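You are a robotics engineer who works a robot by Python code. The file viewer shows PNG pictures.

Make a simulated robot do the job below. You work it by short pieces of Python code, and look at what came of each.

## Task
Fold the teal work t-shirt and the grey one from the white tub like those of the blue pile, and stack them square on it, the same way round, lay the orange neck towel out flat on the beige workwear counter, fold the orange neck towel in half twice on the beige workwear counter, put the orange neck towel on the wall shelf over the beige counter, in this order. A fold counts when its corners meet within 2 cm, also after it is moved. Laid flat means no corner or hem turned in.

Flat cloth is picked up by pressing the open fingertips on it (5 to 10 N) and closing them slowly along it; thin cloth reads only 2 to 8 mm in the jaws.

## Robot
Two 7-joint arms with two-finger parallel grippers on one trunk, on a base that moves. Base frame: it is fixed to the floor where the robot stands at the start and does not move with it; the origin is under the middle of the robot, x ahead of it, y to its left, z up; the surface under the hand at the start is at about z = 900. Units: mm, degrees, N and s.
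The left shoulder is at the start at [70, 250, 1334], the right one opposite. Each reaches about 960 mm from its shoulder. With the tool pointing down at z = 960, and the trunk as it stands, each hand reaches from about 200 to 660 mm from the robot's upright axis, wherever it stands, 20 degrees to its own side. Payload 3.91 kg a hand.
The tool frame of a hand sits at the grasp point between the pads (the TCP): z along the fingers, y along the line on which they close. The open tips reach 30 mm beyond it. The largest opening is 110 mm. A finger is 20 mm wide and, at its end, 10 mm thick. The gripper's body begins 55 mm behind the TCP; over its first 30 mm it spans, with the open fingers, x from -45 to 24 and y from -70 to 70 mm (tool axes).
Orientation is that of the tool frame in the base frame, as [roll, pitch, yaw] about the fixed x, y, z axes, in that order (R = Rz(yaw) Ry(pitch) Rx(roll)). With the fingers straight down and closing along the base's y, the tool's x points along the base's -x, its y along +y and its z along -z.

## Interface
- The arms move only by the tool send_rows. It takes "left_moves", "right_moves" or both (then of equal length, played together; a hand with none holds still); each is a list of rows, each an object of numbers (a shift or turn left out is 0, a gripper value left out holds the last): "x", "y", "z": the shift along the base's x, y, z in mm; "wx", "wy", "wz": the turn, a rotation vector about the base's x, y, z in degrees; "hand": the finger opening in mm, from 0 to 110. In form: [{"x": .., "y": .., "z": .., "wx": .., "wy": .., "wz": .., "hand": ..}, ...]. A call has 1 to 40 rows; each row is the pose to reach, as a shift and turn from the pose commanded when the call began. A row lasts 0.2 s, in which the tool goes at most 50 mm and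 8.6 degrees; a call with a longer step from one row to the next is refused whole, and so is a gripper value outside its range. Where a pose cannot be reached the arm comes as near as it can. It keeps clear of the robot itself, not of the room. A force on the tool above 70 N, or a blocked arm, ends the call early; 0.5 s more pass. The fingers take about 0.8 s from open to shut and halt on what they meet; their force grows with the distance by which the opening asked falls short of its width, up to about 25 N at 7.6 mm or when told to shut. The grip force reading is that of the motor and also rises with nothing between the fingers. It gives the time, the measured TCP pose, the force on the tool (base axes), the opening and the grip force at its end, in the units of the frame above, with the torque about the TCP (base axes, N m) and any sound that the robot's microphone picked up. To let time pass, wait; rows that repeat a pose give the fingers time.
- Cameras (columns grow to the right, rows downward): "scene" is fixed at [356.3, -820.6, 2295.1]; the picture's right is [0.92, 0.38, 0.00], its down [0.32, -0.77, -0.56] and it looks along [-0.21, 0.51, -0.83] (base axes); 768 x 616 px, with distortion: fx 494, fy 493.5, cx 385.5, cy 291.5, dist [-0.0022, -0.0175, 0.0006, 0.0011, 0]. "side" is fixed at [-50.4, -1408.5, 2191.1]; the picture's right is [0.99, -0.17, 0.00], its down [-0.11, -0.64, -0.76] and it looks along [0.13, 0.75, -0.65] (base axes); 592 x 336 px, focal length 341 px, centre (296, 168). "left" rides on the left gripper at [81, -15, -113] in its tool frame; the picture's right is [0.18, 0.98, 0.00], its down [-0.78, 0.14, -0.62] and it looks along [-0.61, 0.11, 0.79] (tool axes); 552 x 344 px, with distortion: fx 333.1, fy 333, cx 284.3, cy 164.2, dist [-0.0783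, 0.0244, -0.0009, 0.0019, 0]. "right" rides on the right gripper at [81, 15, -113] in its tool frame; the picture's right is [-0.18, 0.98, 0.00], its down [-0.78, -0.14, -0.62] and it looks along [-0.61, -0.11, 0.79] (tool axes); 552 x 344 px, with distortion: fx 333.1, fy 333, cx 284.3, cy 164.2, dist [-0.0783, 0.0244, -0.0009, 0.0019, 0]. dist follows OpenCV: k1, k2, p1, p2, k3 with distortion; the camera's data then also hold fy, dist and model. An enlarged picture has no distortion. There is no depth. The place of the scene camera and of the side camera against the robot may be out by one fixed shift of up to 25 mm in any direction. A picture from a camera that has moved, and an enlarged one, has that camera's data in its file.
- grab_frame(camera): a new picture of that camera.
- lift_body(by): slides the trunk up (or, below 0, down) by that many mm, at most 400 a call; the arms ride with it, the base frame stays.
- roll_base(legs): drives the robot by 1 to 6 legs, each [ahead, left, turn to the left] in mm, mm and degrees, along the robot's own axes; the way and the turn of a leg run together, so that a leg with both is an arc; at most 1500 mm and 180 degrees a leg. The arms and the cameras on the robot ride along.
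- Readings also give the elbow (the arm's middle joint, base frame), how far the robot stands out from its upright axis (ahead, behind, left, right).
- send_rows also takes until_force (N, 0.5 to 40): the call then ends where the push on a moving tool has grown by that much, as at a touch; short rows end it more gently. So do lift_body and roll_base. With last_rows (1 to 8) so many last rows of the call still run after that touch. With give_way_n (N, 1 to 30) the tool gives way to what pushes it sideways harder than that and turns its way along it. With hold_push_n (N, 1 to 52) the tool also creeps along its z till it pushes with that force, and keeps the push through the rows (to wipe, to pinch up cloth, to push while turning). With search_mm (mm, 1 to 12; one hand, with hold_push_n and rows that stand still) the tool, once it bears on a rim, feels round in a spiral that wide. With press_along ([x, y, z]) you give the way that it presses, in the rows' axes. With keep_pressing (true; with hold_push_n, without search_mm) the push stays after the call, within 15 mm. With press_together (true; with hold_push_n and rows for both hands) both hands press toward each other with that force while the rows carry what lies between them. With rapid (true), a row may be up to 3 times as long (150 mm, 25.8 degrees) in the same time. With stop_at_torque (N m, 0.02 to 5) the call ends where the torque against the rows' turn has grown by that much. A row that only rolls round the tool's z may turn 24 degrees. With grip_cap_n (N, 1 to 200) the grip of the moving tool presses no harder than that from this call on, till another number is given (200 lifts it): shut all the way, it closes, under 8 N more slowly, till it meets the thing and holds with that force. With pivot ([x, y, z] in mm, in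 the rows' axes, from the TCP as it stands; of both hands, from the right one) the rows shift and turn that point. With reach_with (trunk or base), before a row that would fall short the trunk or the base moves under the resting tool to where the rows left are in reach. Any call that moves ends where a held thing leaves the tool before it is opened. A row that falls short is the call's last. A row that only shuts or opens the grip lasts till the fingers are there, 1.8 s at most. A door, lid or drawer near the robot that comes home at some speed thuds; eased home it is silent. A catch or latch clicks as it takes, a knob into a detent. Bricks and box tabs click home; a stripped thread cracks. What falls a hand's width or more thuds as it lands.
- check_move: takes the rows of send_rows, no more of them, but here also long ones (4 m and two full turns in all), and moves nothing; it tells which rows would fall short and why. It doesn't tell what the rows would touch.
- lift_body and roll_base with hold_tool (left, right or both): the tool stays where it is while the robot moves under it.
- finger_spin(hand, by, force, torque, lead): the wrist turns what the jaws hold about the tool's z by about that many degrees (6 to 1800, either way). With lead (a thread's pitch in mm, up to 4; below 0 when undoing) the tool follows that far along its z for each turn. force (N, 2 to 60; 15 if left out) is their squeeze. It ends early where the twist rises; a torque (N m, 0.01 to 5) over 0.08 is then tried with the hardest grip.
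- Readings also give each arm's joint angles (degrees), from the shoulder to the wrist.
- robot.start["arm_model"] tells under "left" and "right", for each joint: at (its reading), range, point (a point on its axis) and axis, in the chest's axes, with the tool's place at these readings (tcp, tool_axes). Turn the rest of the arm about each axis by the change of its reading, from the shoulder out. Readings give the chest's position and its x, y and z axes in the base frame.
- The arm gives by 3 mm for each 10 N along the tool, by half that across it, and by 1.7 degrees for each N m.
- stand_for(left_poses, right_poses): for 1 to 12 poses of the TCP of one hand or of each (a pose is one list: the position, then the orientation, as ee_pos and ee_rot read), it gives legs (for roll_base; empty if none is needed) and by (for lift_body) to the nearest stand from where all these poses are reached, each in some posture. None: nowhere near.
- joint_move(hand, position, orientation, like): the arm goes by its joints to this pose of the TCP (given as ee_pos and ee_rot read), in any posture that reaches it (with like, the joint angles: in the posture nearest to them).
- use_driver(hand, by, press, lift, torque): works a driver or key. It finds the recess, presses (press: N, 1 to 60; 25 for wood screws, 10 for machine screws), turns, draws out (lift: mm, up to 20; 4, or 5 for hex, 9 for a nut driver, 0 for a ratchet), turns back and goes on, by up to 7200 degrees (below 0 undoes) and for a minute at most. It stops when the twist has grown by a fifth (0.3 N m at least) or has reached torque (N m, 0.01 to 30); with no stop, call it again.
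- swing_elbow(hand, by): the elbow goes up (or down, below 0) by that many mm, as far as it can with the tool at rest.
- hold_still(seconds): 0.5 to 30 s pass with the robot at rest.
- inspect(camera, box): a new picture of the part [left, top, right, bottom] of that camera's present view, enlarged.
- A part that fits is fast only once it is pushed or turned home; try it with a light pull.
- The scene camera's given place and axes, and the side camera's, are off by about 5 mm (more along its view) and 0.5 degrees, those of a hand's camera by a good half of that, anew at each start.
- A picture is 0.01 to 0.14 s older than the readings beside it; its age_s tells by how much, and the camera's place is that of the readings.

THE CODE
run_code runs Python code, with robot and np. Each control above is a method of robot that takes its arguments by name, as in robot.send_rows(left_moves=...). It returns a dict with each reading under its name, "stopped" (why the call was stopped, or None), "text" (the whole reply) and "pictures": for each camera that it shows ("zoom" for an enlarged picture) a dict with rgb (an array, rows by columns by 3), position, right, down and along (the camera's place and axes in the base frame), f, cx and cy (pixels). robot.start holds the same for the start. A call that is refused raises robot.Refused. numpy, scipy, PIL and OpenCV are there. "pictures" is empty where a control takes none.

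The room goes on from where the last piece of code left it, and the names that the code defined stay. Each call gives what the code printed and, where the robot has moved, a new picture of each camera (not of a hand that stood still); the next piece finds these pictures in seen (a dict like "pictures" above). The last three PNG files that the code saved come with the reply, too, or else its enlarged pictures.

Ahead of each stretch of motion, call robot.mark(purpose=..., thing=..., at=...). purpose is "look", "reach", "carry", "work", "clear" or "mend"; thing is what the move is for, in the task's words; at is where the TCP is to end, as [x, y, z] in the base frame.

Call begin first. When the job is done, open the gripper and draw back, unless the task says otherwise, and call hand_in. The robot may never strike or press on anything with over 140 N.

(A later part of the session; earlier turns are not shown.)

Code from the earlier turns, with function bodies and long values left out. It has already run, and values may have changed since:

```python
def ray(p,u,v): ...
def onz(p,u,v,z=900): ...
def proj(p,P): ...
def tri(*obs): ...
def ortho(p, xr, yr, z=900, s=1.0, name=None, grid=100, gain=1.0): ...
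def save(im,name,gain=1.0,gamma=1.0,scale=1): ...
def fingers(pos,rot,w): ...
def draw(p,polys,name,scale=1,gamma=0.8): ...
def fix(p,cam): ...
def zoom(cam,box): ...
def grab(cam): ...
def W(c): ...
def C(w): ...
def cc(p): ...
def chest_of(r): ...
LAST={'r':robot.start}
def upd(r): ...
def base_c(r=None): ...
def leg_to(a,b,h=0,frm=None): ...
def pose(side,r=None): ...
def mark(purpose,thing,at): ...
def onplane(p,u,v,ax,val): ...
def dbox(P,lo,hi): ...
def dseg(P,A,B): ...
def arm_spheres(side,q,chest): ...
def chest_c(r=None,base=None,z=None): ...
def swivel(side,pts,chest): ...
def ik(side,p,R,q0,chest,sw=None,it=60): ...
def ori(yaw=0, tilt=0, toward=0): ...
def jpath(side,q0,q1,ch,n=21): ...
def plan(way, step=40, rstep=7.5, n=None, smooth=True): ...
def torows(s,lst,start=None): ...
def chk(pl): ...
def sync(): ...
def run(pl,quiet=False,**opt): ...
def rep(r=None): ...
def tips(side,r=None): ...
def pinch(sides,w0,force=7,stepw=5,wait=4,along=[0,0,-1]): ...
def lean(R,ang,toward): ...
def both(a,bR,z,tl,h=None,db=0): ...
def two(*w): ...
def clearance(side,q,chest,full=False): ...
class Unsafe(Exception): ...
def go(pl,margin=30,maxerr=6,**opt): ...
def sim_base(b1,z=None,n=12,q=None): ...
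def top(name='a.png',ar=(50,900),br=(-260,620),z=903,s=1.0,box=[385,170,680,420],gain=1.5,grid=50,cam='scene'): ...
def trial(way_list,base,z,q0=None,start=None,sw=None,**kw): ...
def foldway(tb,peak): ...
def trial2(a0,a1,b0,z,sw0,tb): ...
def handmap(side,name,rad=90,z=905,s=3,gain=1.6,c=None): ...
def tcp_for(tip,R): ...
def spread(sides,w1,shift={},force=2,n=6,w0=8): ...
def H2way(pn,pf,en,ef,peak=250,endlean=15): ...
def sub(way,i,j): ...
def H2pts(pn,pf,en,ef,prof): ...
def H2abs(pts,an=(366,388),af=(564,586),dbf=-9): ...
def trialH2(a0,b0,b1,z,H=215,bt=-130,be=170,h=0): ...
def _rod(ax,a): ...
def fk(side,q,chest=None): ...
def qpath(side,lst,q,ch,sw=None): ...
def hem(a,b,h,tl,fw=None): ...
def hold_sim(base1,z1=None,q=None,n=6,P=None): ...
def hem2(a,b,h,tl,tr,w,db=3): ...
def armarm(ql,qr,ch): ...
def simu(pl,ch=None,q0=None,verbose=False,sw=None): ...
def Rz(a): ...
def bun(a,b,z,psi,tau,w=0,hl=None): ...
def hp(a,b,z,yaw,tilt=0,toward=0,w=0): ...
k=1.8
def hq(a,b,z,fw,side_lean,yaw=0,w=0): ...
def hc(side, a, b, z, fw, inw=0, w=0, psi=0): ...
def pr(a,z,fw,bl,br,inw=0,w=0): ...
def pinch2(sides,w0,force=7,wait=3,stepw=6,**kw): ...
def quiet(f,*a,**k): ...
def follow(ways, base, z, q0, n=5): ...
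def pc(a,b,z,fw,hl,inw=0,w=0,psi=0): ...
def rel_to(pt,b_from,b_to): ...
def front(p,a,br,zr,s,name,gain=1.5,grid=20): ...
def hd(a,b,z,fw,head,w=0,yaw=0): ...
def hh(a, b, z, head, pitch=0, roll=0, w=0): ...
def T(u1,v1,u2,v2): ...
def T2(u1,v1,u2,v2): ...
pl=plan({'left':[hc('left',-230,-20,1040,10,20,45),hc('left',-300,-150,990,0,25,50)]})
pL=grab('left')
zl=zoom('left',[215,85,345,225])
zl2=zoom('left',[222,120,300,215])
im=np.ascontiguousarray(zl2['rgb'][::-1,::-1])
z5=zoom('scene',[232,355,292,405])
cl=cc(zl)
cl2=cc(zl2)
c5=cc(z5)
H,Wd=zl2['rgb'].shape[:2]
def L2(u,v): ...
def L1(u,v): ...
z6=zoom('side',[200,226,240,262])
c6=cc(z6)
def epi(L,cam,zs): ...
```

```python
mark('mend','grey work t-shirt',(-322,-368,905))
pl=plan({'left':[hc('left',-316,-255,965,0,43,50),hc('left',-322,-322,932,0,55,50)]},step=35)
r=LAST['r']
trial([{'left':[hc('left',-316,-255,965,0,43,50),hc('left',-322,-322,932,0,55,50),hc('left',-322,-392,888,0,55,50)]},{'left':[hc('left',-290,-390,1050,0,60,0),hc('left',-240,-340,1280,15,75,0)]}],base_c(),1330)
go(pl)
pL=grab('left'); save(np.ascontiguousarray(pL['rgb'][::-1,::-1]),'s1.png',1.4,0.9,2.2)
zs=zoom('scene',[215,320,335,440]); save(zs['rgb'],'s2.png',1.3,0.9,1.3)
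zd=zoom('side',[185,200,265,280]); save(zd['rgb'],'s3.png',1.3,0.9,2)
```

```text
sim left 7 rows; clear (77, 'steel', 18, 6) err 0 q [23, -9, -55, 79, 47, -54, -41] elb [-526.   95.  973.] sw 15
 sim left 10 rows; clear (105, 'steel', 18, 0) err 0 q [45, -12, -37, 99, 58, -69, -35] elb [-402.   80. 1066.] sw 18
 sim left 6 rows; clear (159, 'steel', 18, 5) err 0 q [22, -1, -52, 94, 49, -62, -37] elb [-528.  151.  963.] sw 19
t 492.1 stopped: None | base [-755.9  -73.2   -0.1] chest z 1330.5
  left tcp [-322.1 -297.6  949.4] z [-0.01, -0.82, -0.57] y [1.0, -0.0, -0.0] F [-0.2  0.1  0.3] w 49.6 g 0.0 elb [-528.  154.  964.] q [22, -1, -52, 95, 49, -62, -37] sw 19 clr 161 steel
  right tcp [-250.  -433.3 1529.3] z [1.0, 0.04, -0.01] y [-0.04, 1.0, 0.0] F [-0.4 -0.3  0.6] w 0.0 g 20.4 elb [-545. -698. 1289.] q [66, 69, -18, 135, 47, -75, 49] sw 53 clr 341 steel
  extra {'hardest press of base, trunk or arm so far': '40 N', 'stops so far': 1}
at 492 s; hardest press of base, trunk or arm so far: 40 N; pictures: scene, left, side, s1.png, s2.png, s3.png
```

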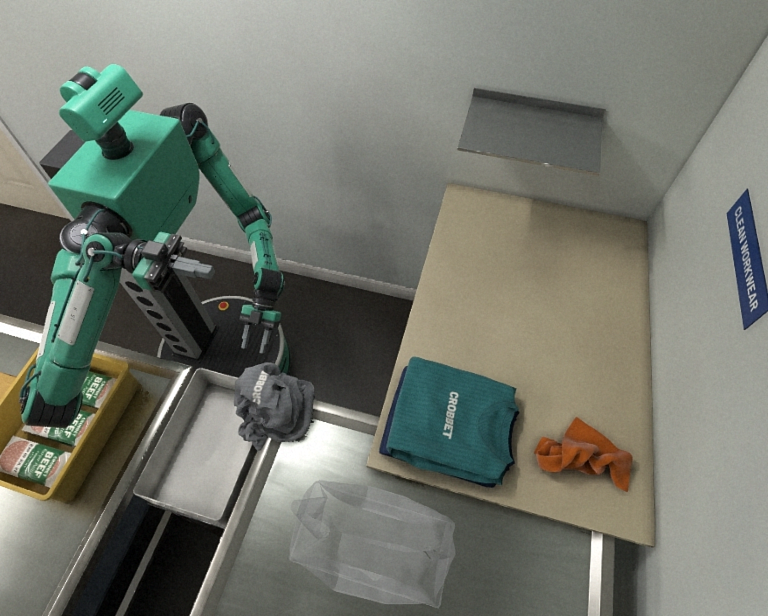

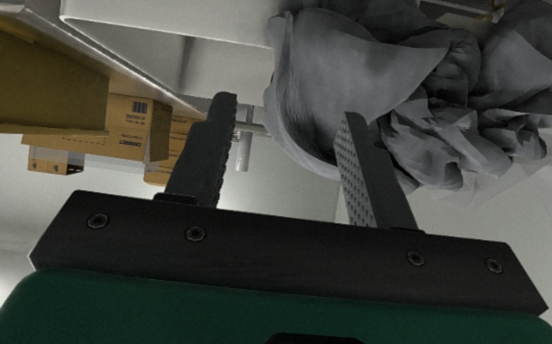

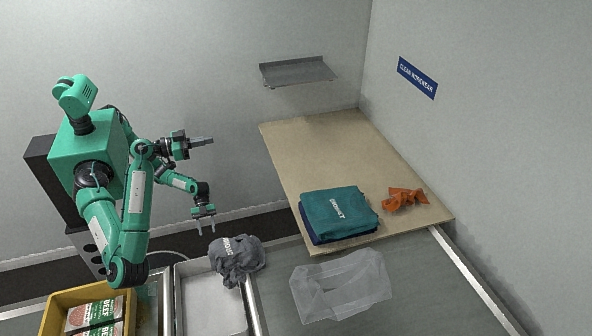

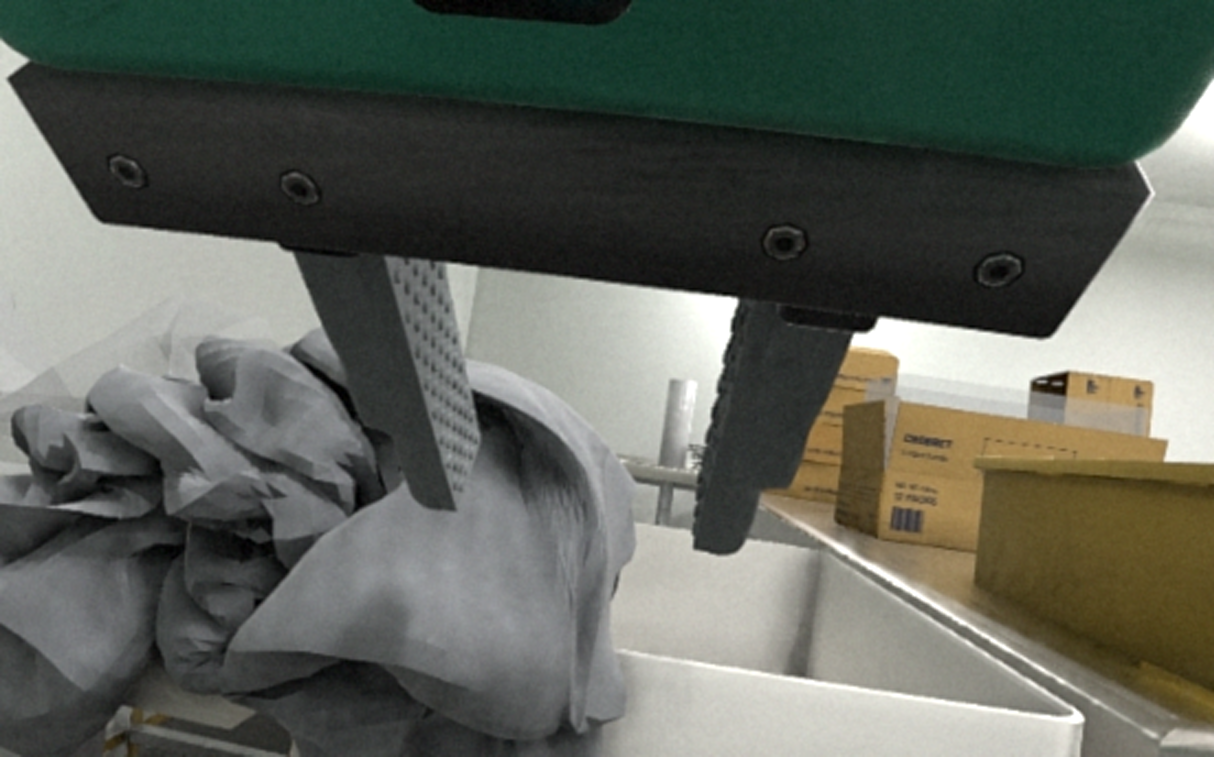

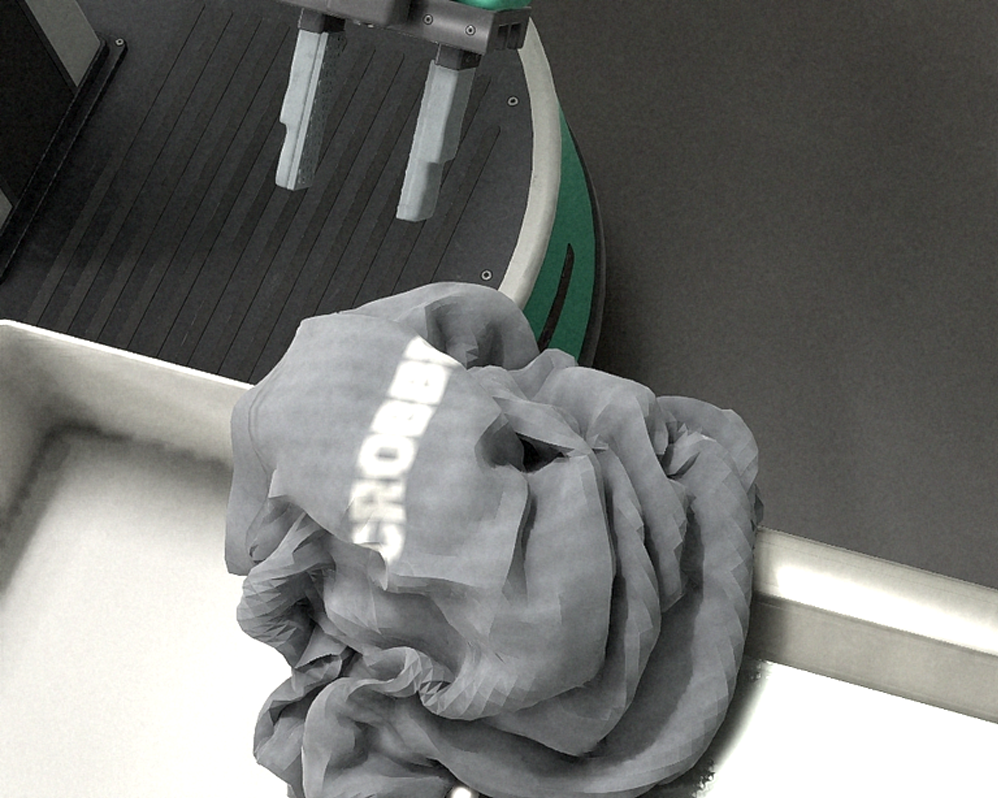

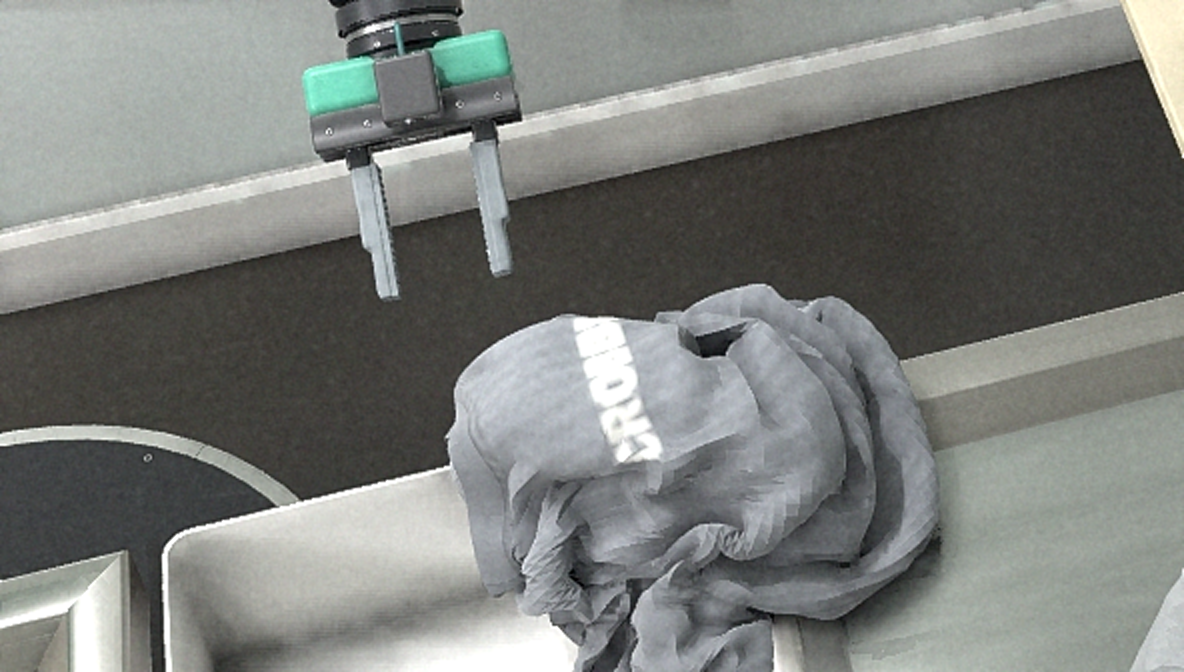

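```python
zl3=zoom('left',[240,0,340,170]); cl3=cc(zl3); save(np.ascontiguousarray(zl3['rgb'][::-1,::-1]),'s1.png',1.4,0.9,2.5)
H3,W3=zl3['rgb'].shape[:2]
def L3(u,v): return (cl3,W3-1-u/2.5,H3-1-v/2.5)
cL=cc(pL)
def LL(u,v): return (cL,551-u/2.2,343-v/2.2)
for nm,(a,b) in dict(tip=(L2(850,780),LL(581,734)),back=(L2(948,690),LL(626,690)),band=(L2(970,158),LL(634,480)),lobe=(L1(412,545),LL(222,678)),rim=((cc(zl),0,0),None)).items():
    if b is None: continue
    print(nm,tri(a,b))
print('rim',onz(*LL(700,660),888),onz(*LL(1000,702),888))
```

```text
tip (array([-325.8, -371.7,  858.4]), [1.1272893526283614, 1.1272893526284307])
back (array([-336.9, -376.1,  872.1]), [0.9173207562766289, 0.9173207562766603])
band (array([-329.4, -423.7,  930.7]), [0.3325399239062313, 0.33253992390619835])
lobe (array([-224.1, -355.1,  860.6]), [0.055512109976946535, 0.055512109977195814])
rim [-356.6 -364.9  888. ] [-442.3 -371.6  888. ]
at 492 s; hardest press of base, trunk or arm so far: 40 N; pictures: s1.png
```

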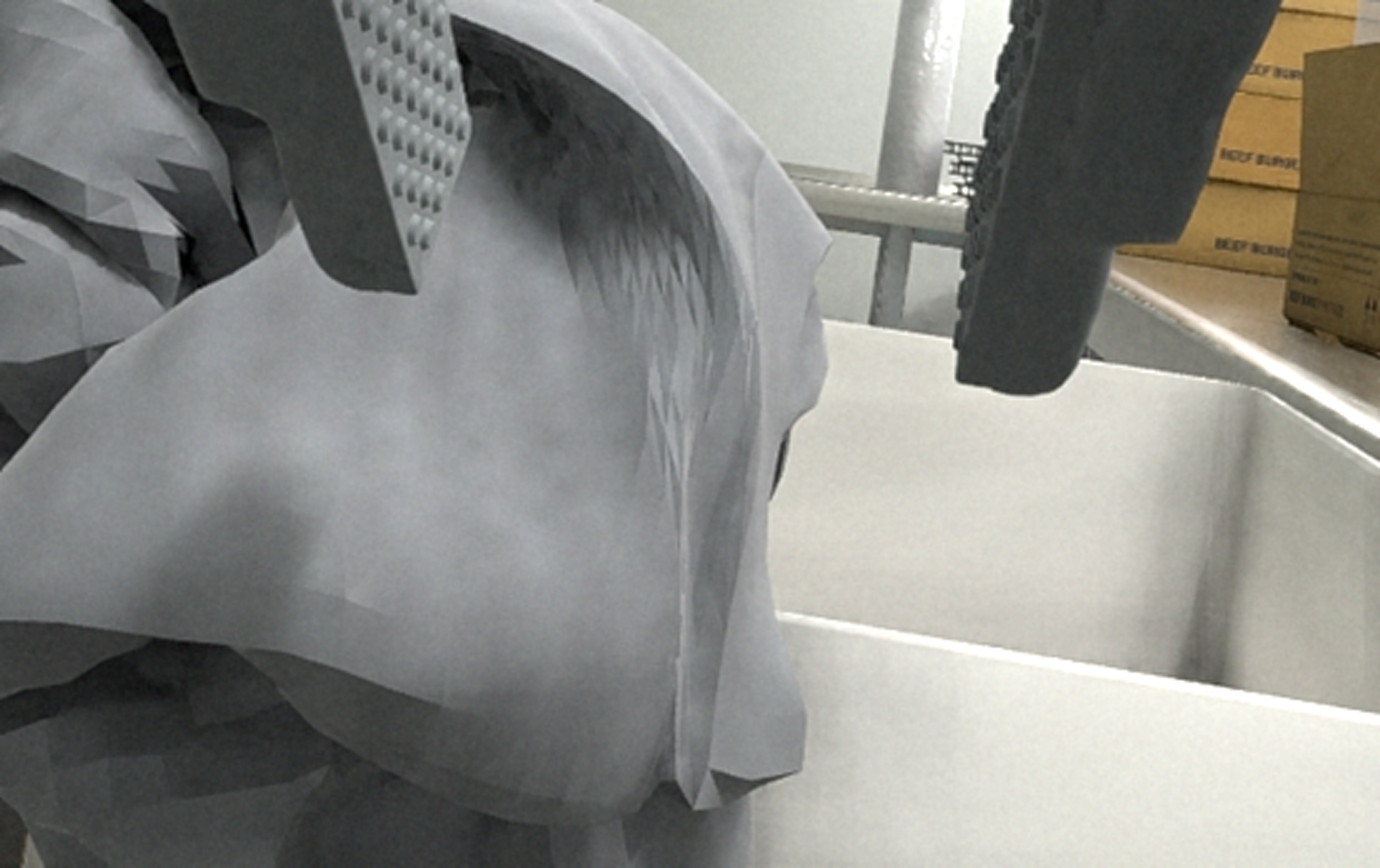

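```python
print('rim corner',tri(LL(1078,716),(cc(zs),6/1.3,323/1.3)))
pl=plan({'left':[hc('left',-320,-360,912,0,55,50),hc('left',-320,-395,893,0,55,50)]},step=12)
go(pl,until_force=4)
pL=grab('left'); save(np.ascontiguousarray(pL['rgb'][::-1,::-1]),'s1.png',1.5,0.9,2.2)
zs=zoom('scene',[215,320,335,440]); save(zs['rgb'],'s2.png',1.3,0.9,1.3)
zd=zoom('side',[185,200,265,280]); save(zd['rgb'],'s3.png',1.3,0.9,2)
```

```text
rim corner (array([-483.5, -401.5,  879.7]), [1.1985673606035836, 1.1985673606033034])
 sim left 7 rows; clear (78, 'steel', 18, 6) err 0 q [23, -9, -55, 80, 47, -55, -41] elb [-523.   92.  974.] sw 16
t 496.5 stopped: None | base [-755.9  -73.2   -0.1] chest z 1329.8
  left tcp [-319.8 -370.   909.7] z [0.0, -0.82, -0.58] y [1.0, 0.0, 0.0] F [-0.7  0.3  1.2] w 49.6 g 0.1 elb [-520.   98.  974.] q [23, -9, -56, 80, 46, -54, -39] sw 17 clr 79 steel
  right tcp [-250.  -433.8 1529.1] z [1.0, 0.04, -0.01] y [-0.04, 1.0, 0.01] F [-0.4 -0.2  0.5] w 0.0 g 19.7 elb [-544. -697. 1288.] q [66, 69, -18, 134, 47, -75, 49] sw 53 clr 340 steel
  extra {'hardest press of base, trunk or arm so far': '40 N', 'stops so far': 1}
at 497 s; hardest press of base, trunk or arm so far: 40 N; pictures: scene, left, side, s1.png, s2.png, s3.png
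```

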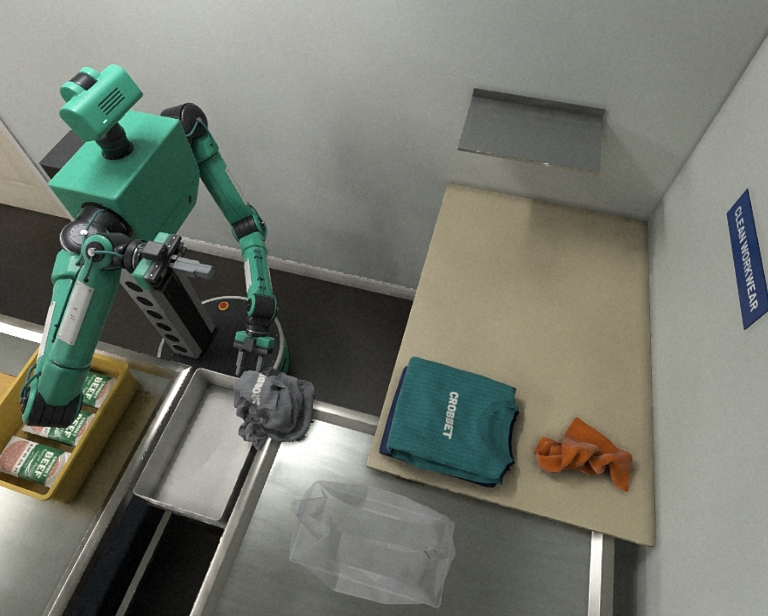

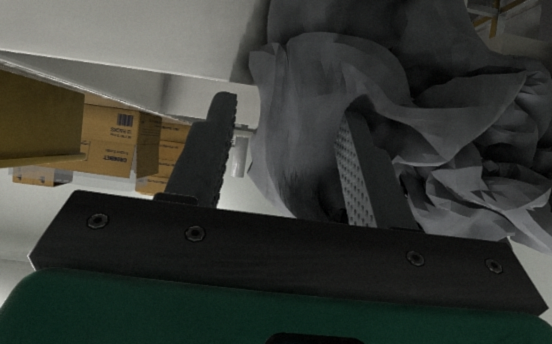

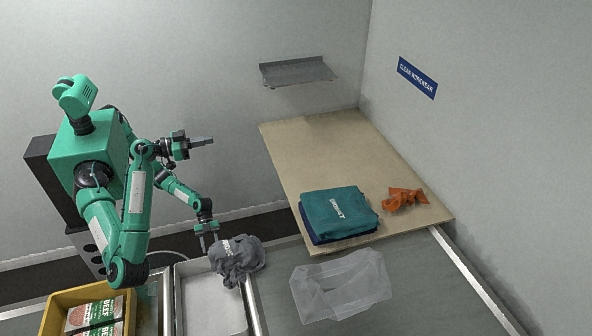

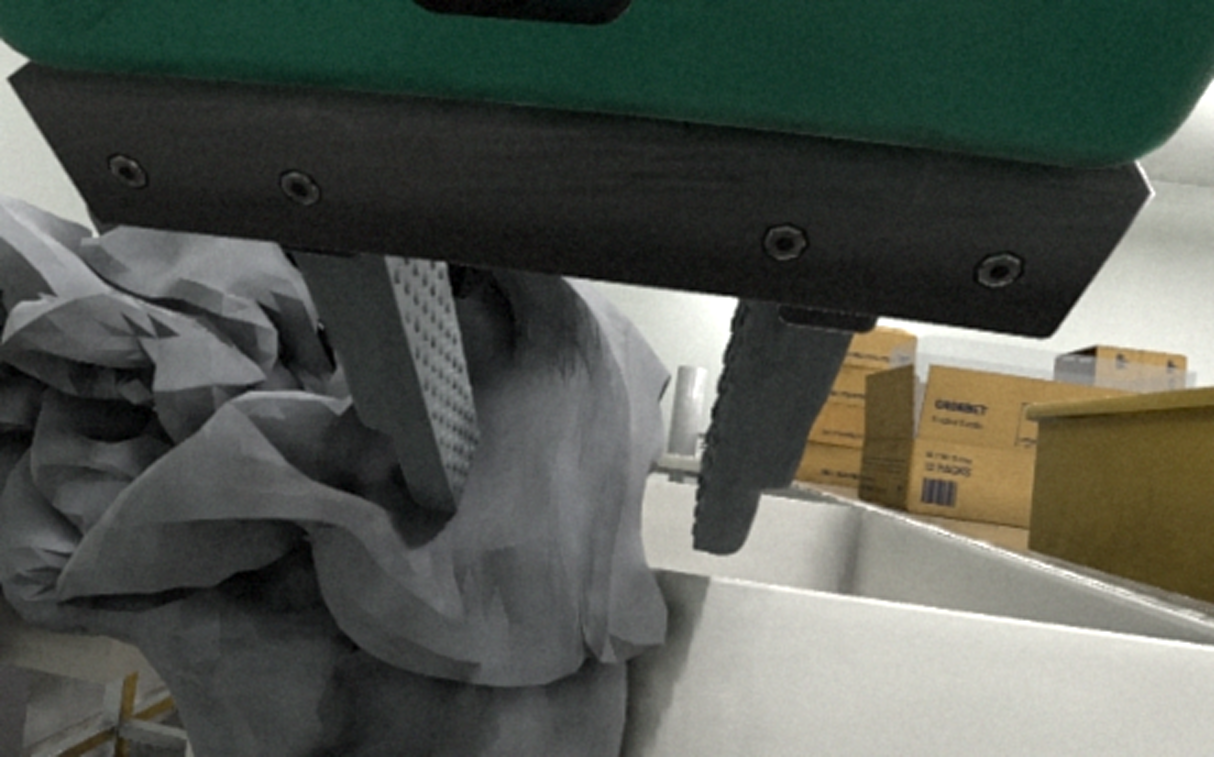

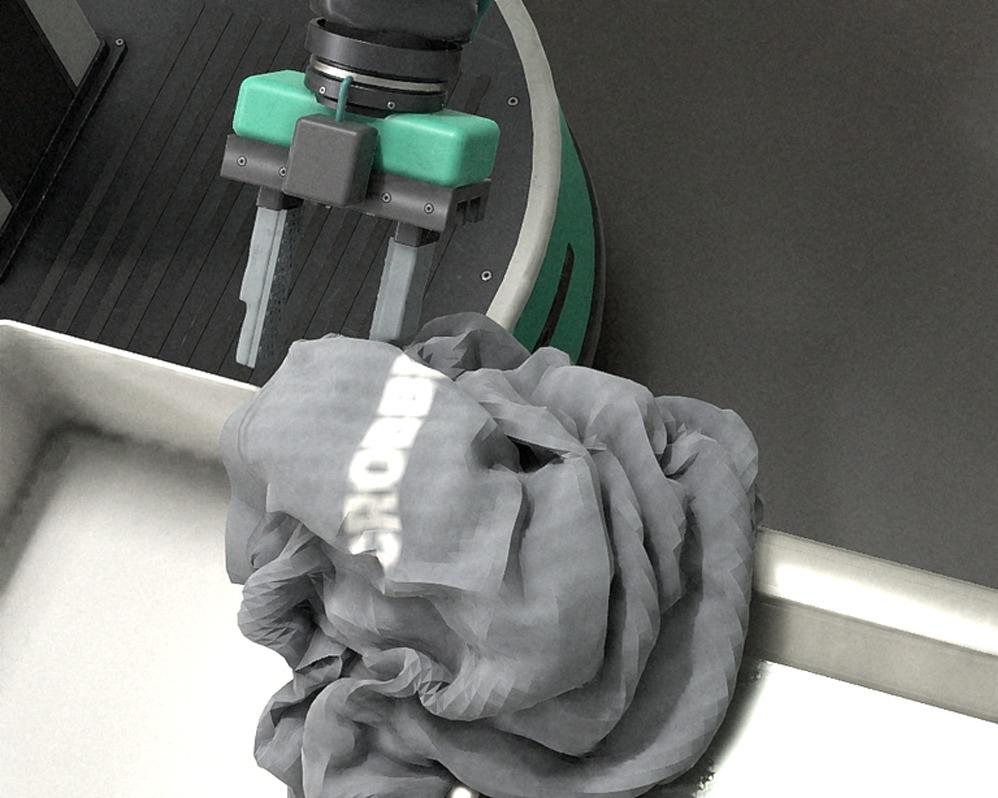

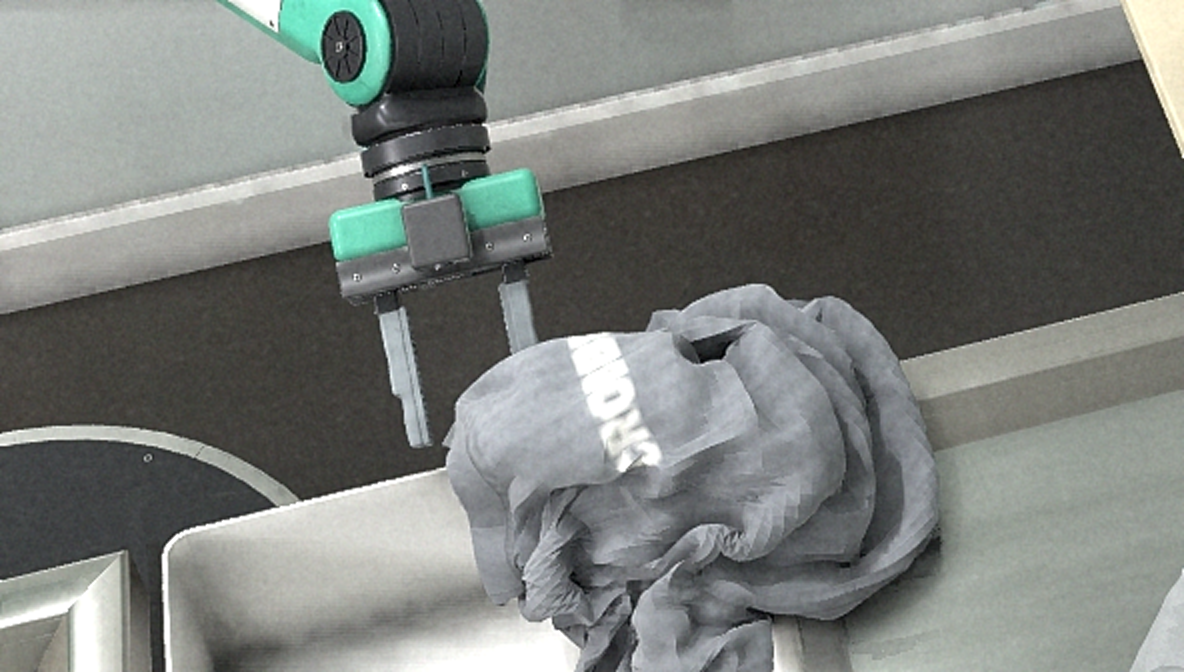

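```python
pl=plan({'left':[hc('left',-323,-400,894,0,55,34),hc('left',-326,-405,895,0,55,12),hc('left',-326,-406,895,0,55,0)]},n=6)
go(pl)
r=upd(robot.send_rows(left_moves=[{'hand':0}]*2,grip_cap_n=30)); rep()
pL=grab('left'); save(np.ascontiguousarray(pL['rgb'][::-1,::-1]),'s1.png',1.8,0.9,2.2)
zs=zoom('scene',[215,335,305,425]); save(zs['rgb'],'s2.png',1.3,0.9,1.3)
zd=zoom('side',[190,215,250,275]); save(zd['rgb'],'s3.png',1.3,0.9,2)
```

```text
sim left 6 rows; clear (71, 'steel', 17, 4) err 0 q [23, -10, -57, 79, 46, -54, -39] elb [-520.   87.  976.] sw 17
t 503.3 stopped: None | base [-755.9  -73.2   -0.1] chest z 1330.0
  left tcp [-325.5 -380.9  912.5] z [-0.0, -0.82, -0.57] y [1.0, -0.0, 0.0] F [-0.3  2.4  2.8] w 6.3 g 12.7 elb [-513.   94.  978.] q [25, -9, -59, 80, 47, -53, -38] sw 19 clr 73 steel
  right tcp [-250.2 -433.5 1529.3] z [1.0, 0.04, -0.01] y [-0.04, 1.0, 0.0] F [-0.2 -0.2  0.4] w 0.0 g 19.3 elb [-544. -698. 1288.] q [66, 69, -18, 134, 47, -75, 49] sw 53 clr 340 steel
  extra {'hardest press of base, trunk or arm so far': '40 N', 'stops so far': 1}
t 503.8 stopped: None | base [-755.9  -73.2   -0.1] chest z 1330.0
  left tcp [-325.5 -380.9  912.5] z [-0.0, -0.82, -0.57] y [1.0, -0.0, 0.0] F [-0.3  2.2  2.8] w 6.3 g 13.2 elb [-513.   94.  978.] q [25, -9, -59, 80, 47, -53, -38] sw 19 clr 73 steel
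  right tcp [-250.1 -433.6 1529.2] z [1.0, 0.04, -0.01] y [-0.04, 1.0, 0.01] F [-0.1 -0.2  0.5] w 0.0 g 19.5 elb [-544. -698. 1288.] q [66, 69, -18, 134, 47, -75, 49] sw 53 clr 340 steel
  extra {'left_mean force': [-0.55, 2.13, 2.74], 'right_mean force': [-0.26, -0.18, 0.34], 'hardest press of base, trunk or arm so far': '40 N', 'stops so far': 1}
at 504 s; hardest press of base, trunk or arm so far: 40 N; pictures: scene, left, side, s1.png, s2.png, s3.png
```

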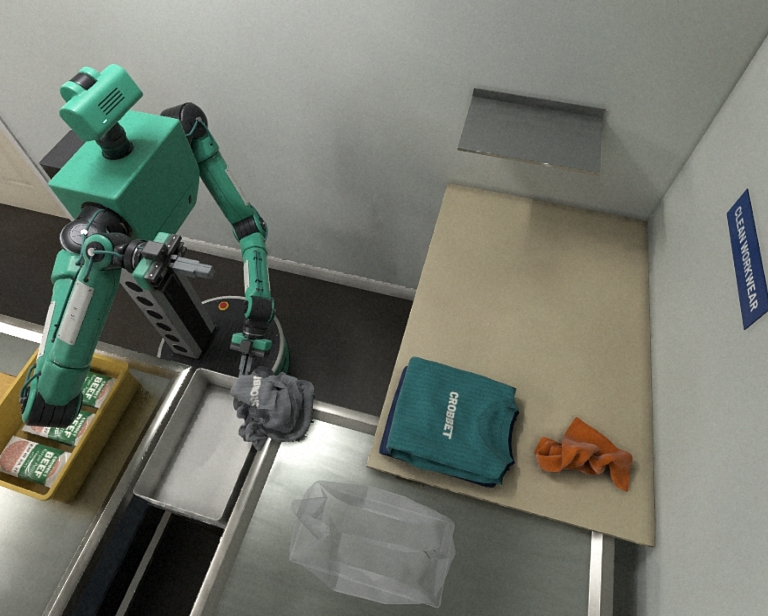

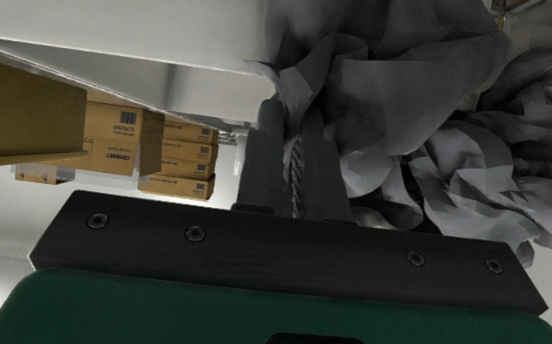

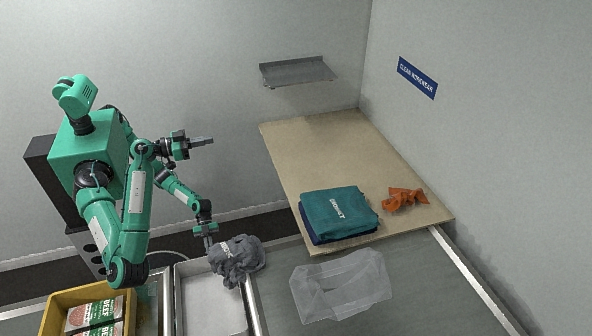

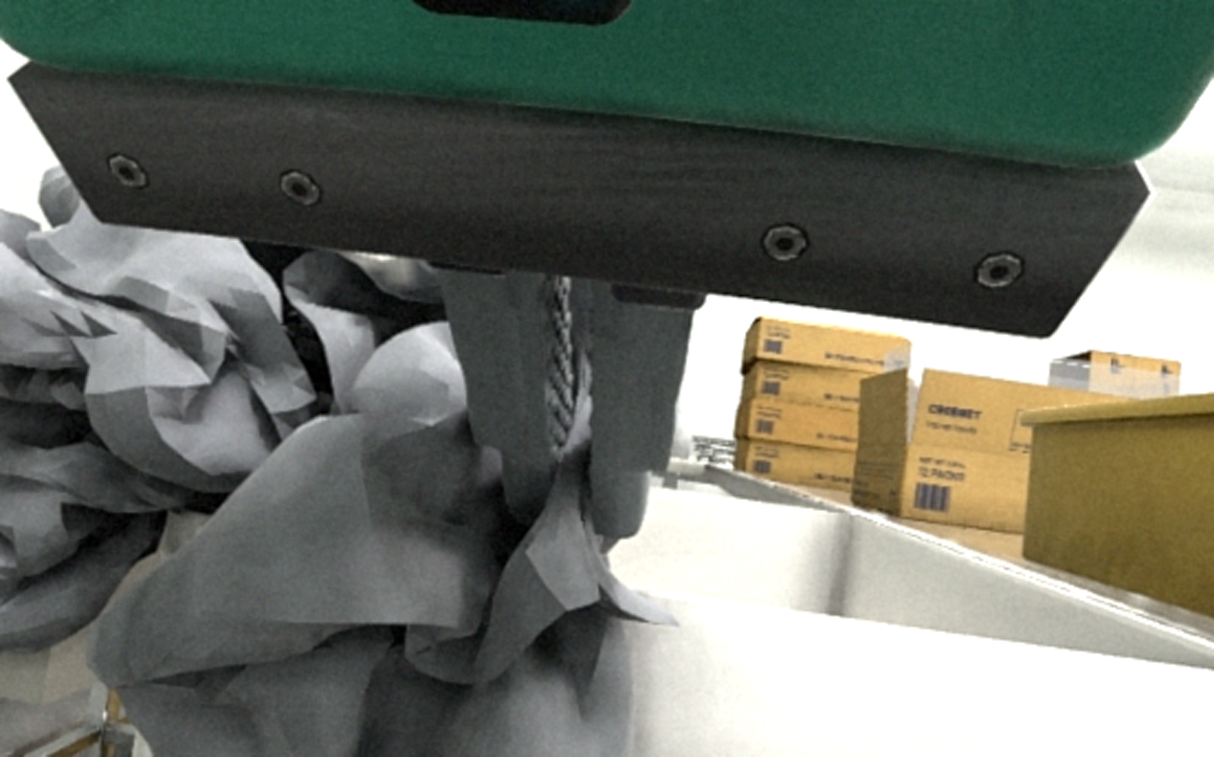

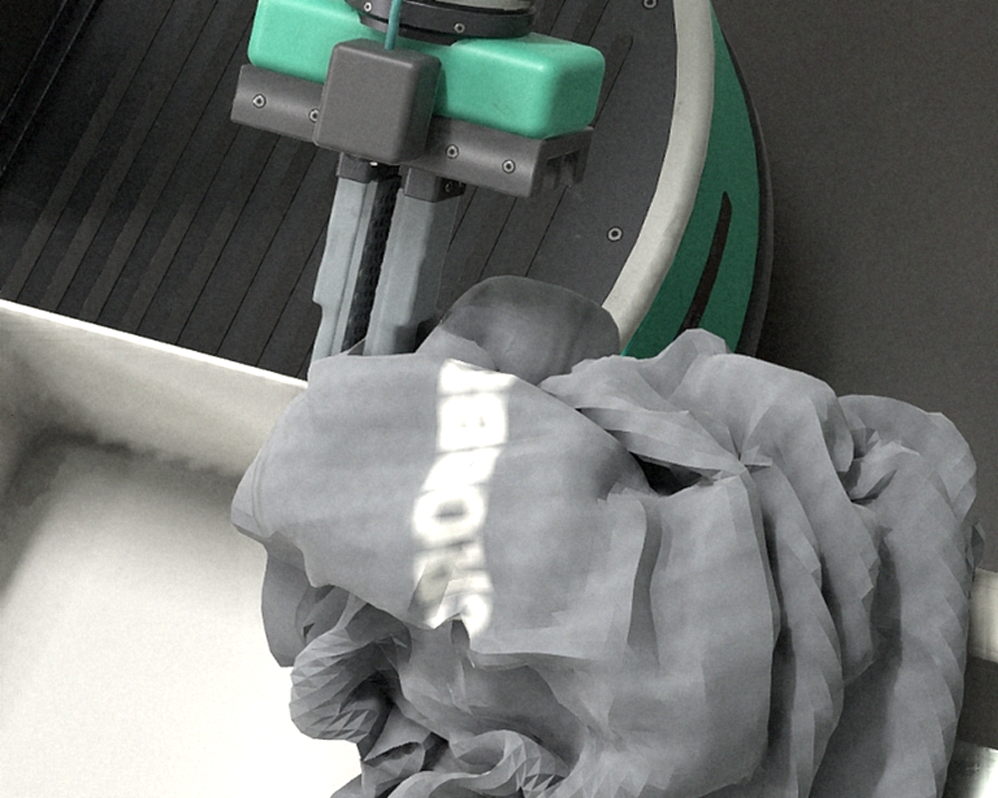

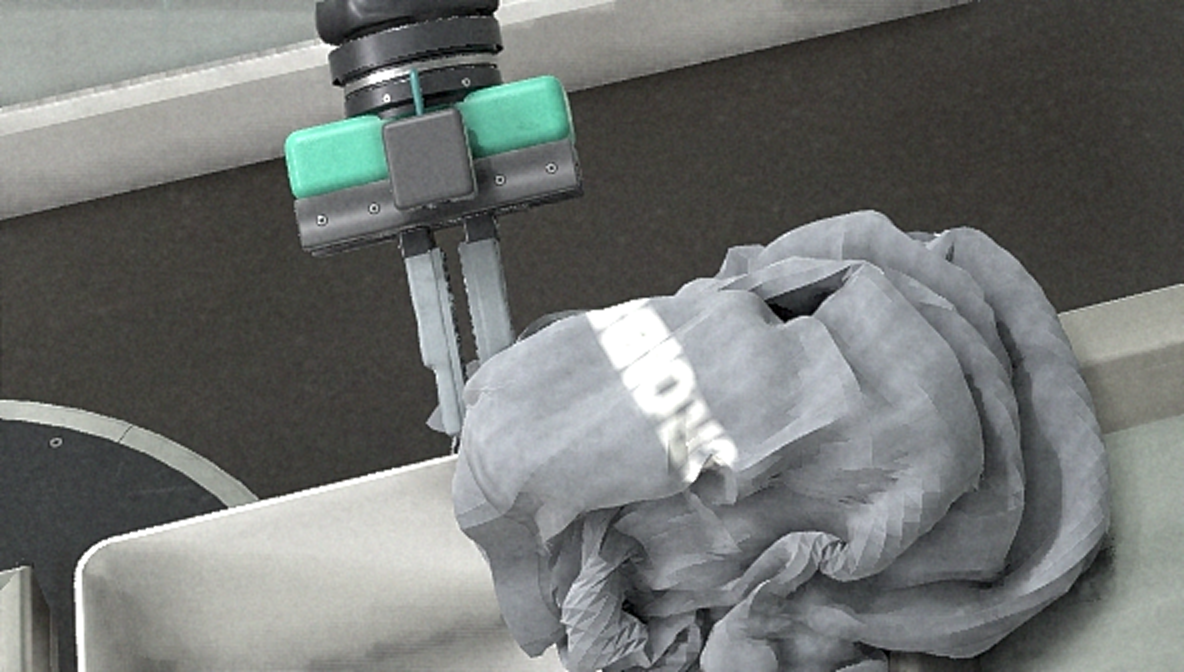

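```python
mark('mend','grey work t-shirt',(-260,-370,1180))
pl=plan({'left':[hc('left',-320,-400,930,0,55,0),hc('left',-285,-410,1060,0,62,0),hc('left',-255,-390,1170,8,70,0)]},step=26)
go(pl)
pL=grab('left'); save(np.ascontiguousarray(pL['rgb'][::-1,::-1]),'s1.png',1.8,0.9,2.2)
zs=zoom('scene',[170,280,350,460]); save(zs['rgb'],'s2.png',1.3,0.9,1.3)
zd=zoom('side',[160,170,290,300]); save(zd['rgb'],'s3.png',1.3,0.9,2)
```

```text
sim left 11 rows; clear (94, 'steel', 17, 0) err 0 q [39, -12, -46, 93, 55, -62, -33] elb [-429.   78. 1039.] sw 21
t 506.5 stopped: None | base [-755.9  -73.2   -0.1] chest z 1330.4
  left tcp [-256.1 -362.1 1179.4] z [0.05, -0.94, -0.34] y [0.99, -0.0, 0.14] F [-0.4 -0.2 -0.4] w 5.2 g 25.2 elb [-428.   81. 1039.] q [39, -11, -46, 94, 55, -62, -33] sw 21 clr 285 steel
  right tcp [-250.  -433.7 1529.1] z [1.0, 0.04, -0.01] y [-0.04, 1.0, 0.01] F [-0.4 -0.2  0.2] w 0.0 g 19.8 elb [-545. -698. 1289.] q [66, 69, -18, 135, 47, -75, 49] sw 53 clr 341 steel
  extra {'hardest press of base, trunk or arm so far': '40 N', 'stops so far': 1}
at 510 s; hardest press of base, trunk or arm so far: 40 N; pictures: scene, left, side, s1.png, s2.png, s3.png
```

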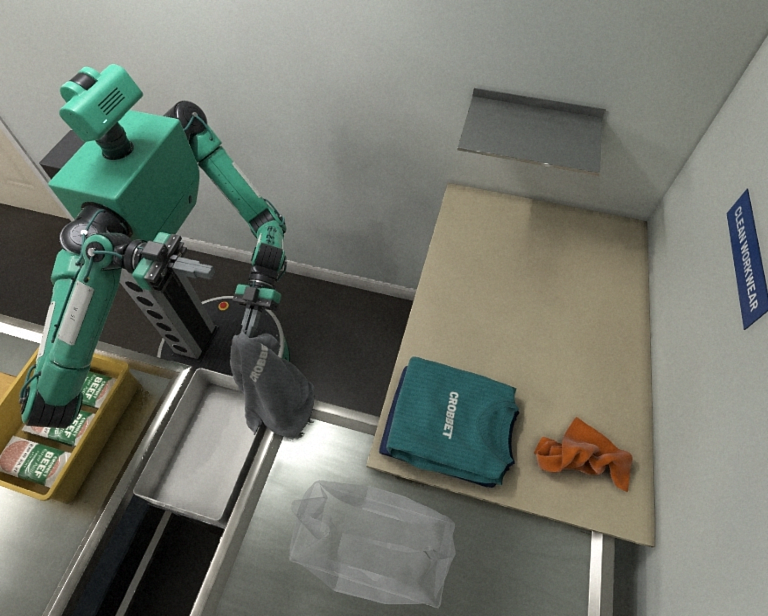

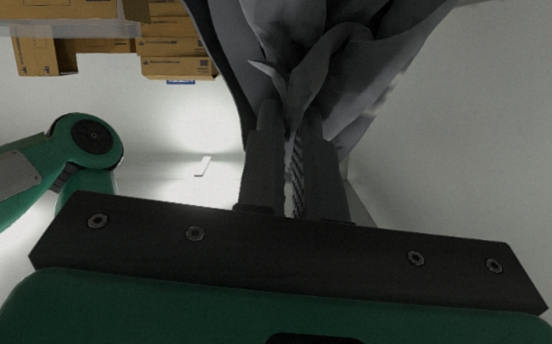

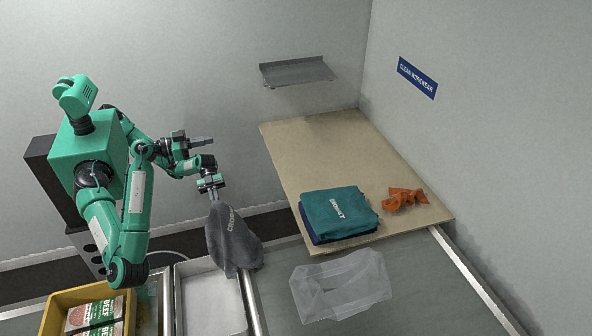

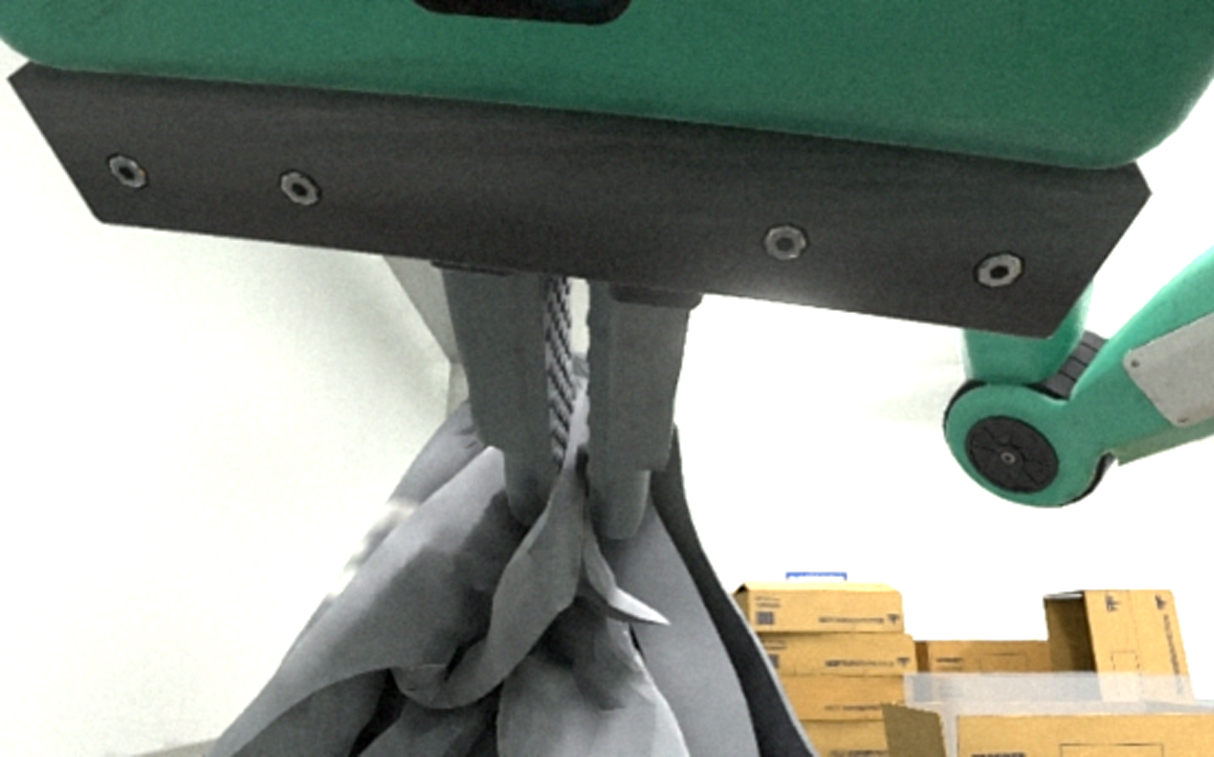

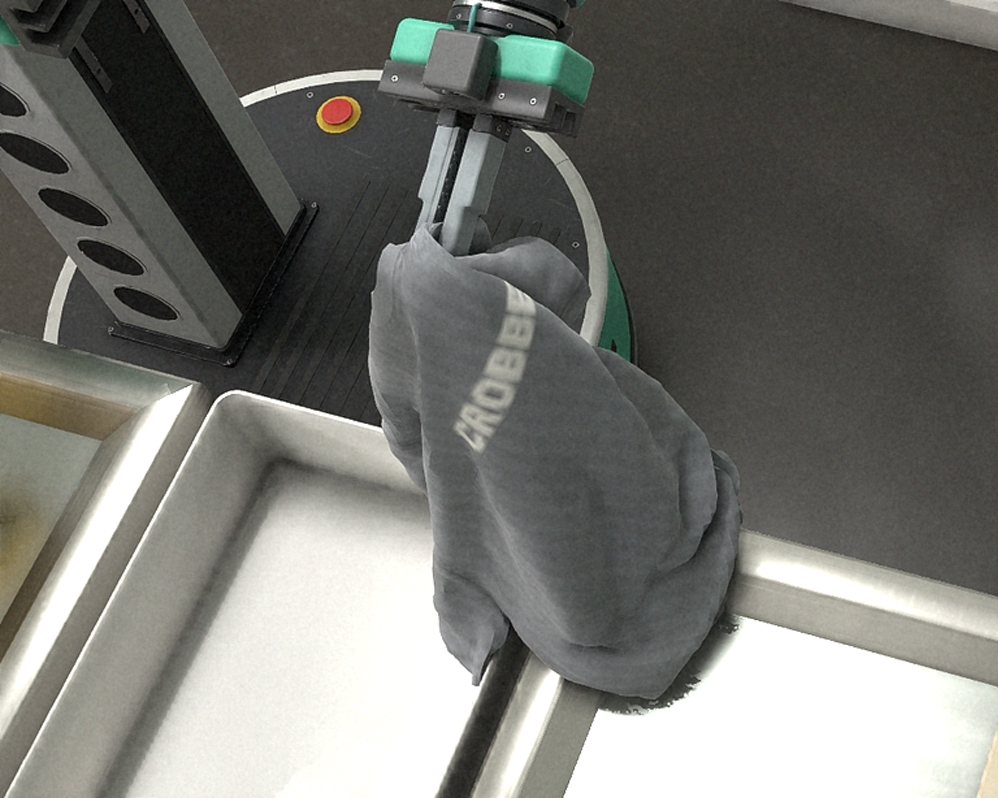

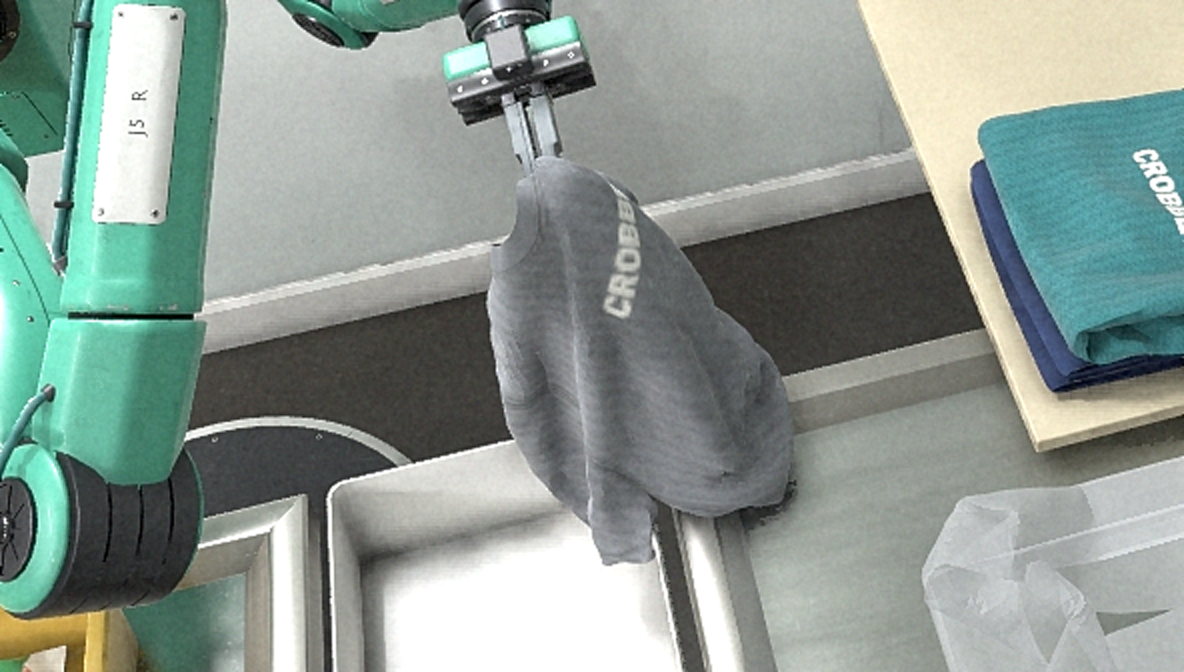

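```python
mark('carry','grey work t-shirt',(-100,-40,1580))
r=upd(robot.lift_body(by=160)); sync()
w=two((hh(-215,-340,1490,-80,18,0,0),hh(-240,-470,1660,10,0,0,20)),(hh(-150,-170,1570,-62,12,0,0),hh(-250,-490,1520,25,0,0,45)),(hh(-90,-40,1580,-45,10,0,0),hh(-230,-380,1370,45,0,0,60)))
pl=plan(w,step=30)
o=simu(pl) if False else None
out=trial([w],base_c(),LAST['r']['chest position'][2])
```

```text
sim left 14 rows; clear (328, 'lwall', 7, 13) err 0 q [54, 4, -13, 112, 42, -80, 0] elb [-351.  202. 1275.] sw 14
 sim right 14 rows; clear (369, 'steel', 19, 13) err 0 q [94, 92, -116, 126, 47, 20, 29] elb [-684. -723. 1483.] sw 101
at 514 s; hardest press of base, trunk or arm so far: 40 N; pictures: scene, right, left, side
```

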